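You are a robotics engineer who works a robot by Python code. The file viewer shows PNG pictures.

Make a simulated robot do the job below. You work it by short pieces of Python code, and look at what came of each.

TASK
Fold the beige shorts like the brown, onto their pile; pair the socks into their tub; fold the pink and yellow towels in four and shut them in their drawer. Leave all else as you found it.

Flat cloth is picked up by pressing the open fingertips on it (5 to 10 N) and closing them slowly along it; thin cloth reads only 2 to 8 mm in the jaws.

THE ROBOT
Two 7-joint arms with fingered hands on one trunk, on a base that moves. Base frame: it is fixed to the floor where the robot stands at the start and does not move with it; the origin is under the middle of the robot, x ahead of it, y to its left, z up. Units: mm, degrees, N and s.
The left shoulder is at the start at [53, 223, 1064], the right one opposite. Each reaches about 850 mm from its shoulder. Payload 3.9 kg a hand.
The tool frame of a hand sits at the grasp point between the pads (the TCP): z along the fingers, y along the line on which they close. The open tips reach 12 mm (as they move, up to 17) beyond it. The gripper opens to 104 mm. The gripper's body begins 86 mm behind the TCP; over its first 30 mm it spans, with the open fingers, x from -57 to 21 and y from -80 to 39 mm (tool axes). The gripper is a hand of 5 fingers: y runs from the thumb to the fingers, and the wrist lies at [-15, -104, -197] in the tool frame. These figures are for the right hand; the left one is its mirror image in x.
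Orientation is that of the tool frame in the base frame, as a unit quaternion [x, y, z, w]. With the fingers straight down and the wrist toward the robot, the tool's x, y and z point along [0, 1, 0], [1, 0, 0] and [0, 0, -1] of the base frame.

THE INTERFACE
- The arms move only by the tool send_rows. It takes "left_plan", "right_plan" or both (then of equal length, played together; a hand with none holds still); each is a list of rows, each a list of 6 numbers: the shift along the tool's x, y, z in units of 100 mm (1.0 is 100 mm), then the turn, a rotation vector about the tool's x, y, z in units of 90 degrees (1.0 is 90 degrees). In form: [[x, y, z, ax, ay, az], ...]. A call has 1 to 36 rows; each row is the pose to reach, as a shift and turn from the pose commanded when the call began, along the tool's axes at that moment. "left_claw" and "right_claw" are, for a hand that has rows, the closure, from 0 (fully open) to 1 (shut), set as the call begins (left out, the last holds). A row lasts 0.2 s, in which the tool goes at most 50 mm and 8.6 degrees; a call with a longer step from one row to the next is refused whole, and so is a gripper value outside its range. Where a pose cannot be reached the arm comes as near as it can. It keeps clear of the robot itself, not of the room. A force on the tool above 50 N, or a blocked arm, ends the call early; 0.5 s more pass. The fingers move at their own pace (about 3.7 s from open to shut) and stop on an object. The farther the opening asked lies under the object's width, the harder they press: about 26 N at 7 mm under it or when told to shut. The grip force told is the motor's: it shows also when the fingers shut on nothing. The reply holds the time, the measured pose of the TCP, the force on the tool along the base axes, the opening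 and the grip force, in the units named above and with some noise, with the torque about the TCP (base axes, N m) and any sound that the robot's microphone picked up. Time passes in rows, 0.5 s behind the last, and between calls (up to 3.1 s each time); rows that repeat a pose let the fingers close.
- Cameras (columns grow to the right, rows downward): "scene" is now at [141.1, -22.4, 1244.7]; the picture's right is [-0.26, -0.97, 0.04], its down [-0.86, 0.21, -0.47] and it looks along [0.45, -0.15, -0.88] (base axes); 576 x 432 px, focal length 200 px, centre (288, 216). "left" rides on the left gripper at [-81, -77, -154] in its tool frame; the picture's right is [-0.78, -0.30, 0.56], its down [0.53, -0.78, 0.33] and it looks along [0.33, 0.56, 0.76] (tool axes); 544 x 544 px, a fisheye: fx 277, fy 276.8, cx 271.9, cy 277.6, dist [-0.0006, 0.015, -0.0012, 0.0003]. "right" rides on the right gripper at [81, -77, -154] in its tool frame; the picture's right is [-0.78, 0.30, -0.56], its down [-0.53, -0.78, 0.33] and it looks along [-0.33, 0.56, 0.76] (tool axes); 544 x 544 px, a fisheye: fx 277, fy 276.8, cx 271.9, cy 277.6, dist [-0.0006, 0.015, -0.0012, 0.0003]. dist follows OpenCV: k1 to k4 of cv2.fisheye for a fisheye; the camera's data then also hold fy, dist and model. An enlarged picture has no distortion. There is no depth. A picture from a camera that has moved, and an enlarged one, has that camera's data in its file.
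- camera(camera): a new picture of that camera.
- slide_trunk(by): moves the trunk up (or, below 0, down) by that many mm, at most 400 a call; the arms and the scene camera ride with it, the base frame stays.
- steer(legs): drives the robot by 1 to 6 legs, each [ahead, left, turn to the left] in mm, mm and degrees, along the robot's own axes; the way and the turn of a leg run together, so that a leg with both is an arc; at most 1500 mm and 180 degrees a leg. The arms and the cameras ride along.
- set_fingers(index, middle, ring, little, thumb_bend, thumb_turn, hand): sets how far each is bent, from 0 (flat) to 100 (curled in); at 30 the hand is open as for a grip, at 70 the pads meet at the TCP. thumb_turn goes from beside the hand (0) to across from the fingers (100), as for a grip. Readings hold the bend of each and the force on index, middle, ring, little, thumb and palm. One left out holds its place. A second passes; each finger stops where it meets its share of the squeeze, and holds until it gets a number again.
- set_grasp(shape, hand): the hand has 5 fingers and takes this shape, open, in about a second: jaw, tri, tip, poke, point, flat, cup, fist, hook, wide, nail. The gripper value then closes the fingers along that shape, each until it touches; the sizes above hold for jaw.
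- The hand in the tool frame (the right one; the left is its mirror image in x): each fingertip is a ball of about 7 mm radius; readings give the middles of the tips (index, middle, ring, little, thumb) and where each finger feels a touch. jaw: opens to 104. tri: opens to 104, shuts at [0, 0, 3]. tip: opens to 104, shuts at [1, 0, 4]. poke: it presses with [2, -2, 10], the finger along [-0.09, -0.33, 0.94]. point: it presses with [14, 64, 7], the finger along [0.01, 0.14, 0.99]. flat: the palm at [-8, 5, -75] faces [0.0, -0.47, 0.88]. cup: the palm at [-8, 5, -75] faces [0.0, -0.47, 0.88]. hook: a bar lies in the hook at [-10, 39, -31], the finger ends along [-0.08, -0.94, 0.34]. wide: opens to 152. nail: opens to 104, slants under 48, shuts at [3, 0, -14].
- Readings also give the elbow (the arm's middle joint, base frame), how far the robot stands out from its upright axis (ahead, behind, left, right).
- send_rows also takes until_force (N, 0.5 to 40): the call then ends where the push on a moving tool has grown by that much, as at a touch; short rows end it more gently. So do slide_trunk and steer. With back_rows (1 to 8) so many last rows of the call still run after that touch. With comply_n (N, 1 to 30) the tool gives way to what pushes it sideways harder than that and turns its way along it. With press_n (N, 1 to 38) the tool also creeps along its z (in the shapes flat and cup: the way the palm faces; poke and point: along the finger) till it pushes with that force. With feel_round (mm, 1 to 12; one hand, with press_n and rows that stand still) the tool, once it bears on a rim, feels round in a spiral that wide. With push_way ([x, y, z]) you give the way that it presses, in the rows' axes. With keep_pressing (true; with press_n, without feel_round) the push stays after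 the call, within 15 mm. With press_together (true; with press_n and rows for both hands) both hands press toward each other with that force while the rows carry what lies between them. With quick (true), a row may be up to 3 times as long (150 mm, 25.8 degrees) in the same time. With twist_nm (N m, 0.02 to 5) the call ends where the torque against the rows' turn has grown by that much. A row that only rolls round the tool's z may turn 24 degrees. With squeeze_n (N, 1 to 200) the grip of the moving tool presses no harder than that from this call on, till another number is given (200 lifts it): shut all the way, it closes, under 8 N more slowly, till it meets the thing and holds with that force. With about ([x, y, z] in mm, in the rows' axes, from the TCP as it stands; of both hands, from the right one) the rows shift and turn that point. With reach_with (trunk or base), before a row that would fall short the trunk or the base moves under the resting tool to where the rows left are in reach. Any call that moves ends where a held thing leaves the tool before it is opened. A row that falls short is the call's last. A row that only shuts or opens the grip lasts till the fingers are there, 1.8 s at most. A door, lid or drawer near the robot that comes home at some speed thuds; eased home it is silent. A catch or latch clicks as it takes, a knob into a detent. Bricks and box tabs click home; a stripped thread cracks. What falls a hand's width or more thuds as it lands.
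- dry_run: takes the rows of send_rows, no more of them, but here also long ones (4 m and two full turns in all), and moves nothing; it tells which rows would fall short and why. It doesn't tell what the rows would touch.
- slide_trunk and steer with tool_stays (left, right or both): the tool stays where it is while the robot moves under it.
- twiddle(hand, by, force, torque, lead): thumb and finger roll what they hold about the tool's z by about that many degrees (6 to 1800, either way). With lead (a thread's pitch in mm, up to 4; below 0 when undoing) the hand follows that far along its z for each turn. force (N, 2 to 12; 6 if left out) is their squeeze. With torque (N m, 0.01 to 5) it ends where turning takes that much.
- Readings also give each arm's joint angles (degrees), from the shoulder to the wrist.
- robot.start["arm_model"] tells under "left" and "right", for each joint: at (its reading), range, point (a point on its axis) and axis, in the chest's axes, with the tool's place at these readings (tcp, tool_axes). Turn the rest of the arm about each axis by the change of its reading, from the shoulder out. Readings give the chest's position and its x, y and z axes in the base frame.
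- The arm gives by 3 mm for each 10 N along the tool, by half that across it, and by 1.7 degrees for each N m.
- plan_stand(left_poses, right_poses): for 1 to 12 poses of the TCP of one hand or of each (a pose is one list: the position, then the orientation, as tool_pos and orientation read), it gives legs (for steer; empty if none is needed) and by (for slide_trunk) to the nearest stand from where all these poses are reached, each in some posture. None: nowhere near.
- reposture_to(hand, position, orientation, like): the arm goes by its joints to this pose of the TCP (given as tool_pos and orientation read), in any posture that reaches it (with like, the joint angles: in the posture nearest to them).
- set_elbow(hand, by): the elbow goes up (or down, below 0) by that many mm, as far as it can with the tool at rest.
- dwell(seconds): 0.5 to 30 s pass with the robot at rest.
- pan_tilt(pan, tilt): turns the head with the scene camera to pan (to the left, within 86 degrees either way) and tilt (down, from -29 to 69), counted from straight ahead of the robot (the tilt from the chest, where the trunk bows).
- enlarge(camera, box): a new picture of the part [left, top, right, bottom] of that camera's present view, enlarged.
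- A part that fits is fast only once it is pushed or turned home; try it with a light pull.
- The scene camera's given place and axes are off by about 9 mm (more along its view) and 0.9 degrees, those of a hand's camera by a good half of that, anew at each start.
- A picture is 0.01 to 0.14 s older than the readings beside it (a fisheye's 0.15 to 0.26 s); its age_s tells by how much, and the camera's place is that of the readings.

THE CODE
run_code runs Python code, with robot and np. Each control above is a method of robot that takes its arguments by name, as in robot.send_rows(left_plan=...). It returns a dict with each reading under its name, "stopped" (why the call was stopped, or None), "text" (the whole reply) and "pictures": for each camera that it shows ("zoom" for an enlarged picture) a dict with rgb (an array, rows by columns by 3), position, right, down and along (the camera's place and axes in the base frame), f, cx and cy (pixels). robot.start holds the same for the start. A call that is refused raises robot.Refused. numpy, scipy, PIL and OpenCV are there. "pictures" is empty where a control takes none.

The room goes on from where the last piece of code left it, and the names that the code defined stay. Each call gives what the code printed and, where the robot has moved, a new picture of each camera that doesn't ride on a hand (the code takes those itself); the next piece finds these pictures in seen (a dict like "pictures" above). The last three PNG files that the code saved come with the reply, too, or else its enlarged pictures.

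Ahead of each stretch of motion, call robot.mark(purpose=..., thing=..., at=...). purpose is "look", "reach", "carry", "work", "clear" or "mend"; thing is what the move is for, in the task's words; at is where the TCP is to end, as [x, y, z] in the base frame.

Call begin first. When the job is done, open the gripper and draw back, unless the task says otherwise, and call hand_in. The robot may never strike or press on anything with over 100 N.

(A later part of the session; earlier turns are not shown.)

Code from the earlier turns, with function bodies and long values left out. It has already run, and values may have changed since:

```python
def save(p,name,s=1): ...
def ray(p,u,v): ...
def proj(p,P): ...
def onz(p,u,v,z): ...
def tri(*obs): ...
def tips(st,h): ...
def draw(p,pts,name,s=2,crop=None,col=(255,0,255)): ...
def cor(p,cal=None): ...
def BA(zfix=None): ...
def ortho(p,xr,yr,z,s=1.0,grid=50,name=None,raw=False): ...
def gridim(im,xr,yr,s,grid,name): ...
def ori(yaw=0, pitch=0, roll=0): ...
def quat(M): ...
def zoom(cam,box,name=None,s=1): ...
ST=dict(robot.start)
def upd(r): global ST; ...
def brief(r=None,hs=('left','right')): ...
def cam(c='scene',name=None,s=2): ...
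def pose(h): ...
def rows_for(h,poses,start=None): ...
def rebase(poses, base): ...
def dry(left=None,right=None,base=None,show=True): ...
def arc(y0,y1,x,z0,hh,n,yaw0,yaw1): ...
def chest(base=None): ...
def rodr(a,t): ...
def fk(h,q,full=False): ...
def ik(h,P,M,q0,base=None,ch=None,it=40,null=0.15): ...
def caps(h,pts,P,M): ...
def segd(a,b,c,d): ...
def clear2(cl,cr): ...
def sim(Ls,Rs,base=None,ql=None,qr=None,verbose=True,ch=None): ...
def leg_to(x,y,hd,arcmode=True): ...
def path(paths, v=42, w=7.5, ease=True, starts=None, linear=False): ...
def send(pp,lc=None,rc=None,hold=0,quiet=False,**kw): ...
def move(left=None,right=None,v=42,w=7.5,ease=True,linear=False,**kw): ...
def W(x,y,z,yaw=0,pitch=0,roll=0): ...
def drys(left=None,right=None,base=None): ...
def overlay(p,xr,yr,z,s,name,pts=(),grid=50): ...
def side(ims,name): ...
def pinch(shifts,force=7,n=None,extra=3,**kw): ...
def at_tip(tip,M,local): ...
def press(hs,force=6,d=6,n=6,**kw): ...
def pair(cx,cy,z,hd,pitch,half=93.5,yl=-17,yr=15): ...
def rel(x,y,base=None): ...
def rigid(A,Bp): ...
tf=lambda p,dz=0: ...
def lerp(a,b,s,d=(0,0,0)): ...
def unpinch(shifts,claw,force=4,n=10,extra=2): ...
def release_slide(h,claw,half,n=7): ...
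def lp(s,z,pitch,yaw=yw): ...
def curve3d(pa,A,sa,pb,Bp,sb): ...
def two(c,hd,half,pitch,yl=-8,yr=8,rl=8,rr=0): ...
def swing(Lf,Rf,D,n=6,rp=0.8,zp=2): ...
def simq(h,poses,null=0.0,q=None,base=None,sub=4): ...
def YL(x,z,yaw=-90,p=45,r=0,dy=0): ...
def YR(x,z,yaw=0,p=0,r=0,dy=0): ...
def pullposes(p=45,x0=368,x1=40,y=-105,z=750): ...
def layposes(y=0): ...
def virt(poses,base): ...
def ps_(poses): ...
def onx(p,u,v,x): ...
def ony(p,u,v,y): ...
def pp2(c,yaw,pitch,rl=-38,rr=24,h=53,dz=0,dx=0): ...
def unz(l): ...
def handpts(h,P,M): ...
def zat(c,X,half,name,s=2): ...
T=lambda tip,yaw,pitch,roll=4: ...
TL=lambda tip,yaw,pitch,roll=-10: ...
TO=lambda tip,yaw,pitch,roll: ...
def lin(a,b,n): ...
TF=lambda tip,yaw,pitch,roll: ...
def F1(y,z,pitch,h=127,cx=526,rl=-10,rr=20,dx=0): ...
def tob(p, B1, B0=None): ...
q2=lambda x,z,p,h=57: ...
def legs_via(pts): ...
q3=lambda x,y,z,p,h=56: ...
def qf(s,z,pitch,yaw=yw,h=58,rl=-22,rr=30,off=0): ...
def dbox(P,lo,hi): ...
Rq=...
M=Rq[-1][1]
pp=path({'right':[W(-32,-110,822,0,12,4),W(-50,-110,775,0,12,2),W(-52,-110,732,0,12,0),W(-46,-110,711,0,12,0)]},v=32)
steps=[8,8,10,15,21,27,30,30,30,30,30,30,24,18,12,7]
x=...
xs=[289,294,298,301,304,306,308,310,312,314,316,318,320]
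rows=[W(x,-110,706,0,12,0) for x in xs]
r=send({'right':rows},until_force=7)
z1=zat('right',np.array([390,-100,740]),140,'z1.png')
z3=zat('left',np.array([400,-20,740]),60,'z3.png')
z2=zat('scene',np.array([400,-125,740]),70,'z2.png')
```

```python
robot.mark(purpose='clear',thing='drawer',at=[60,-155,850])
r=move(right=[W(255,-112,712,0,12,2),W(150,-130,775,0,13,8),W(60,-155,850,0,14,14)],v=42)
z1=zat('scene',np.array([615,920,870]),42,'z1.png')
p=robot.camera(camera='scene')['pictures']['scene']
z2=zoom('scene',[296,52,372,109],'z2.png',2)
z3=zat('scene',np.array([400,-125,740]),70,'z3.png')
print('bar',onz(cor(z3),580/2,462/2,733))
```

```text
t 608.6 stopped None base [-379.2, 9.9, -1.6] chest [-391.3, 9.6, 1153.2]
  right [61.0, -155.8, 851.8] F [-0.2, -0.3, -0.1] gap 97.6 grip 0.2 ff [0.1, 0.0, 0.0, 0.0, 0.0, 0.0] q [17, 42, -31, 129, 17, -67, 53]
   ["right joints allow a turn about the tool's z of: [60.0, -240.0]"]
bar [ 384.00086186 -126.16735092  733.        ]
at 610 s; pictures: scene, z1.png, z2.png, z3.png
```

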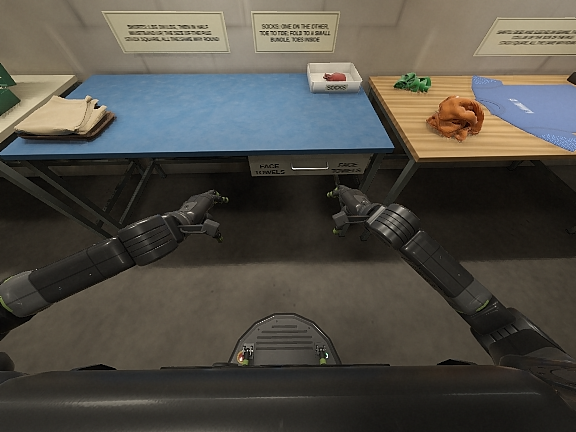

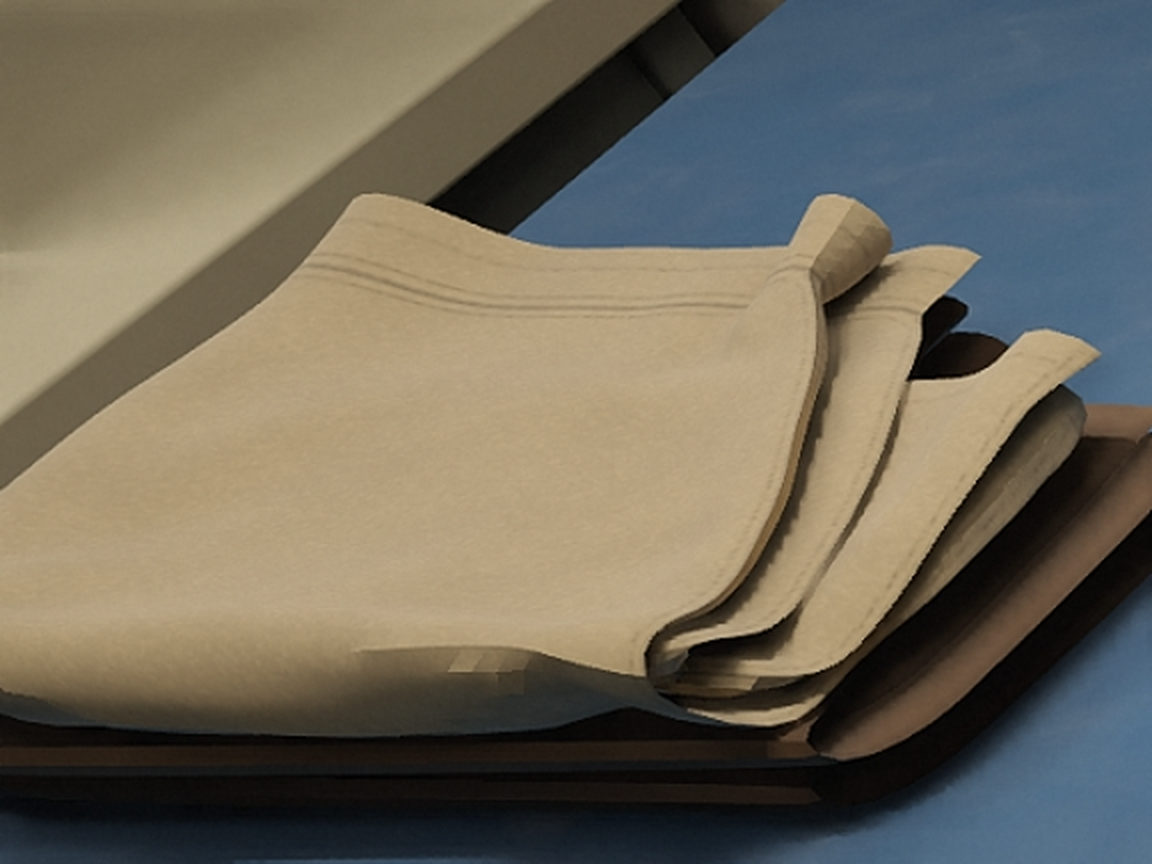

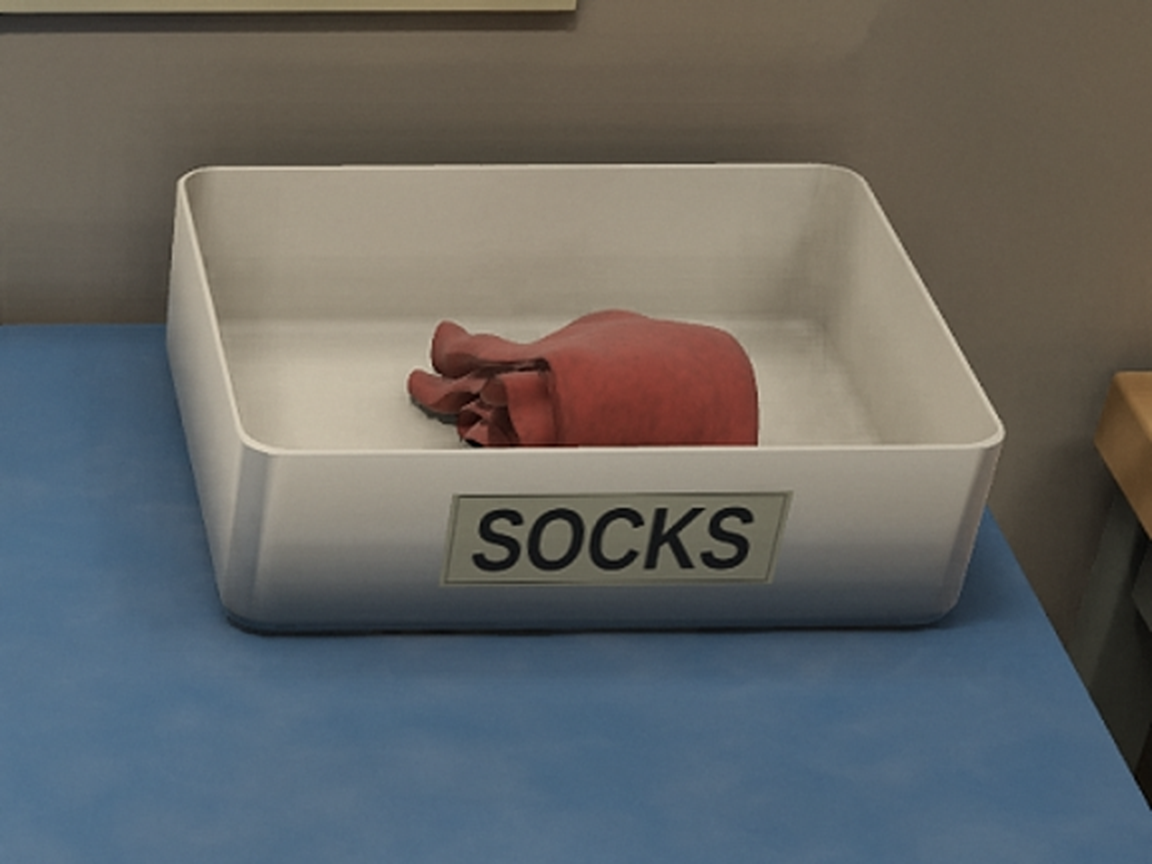

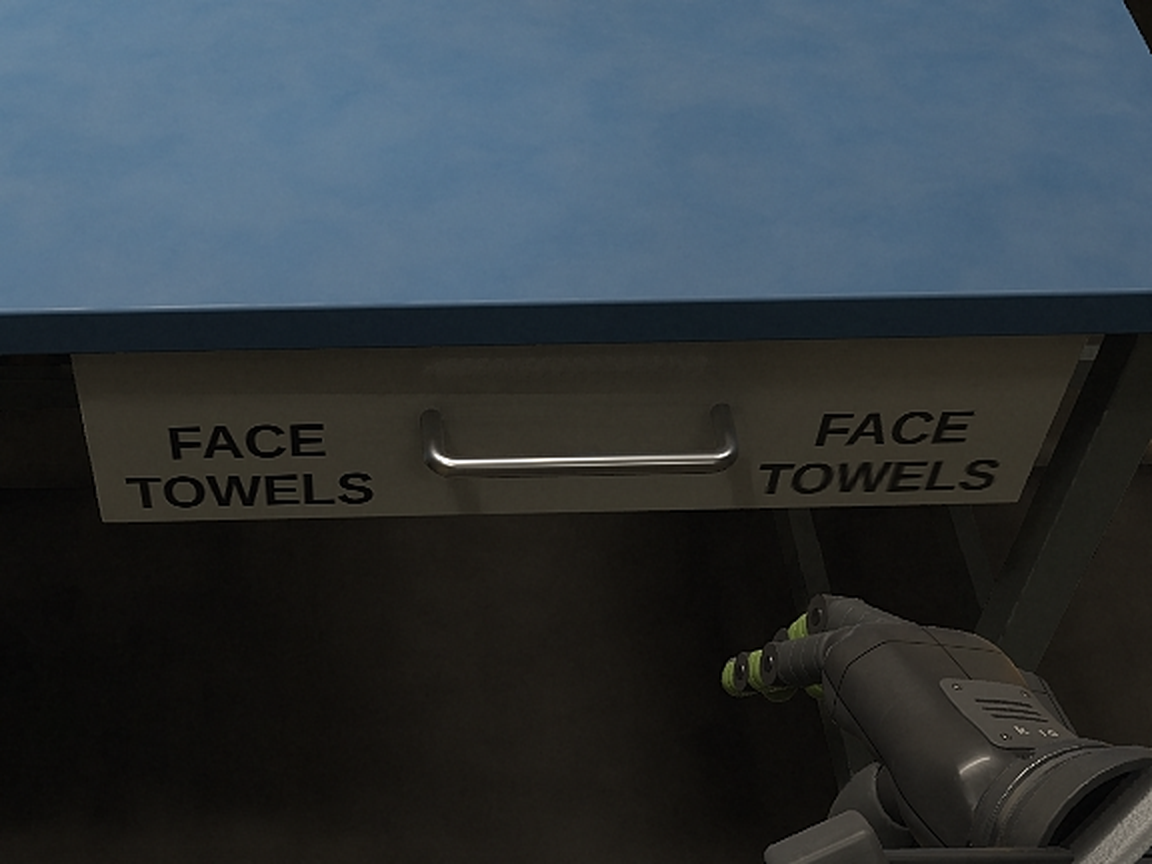

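Request:
hand_in()

```text
Handed in.
```

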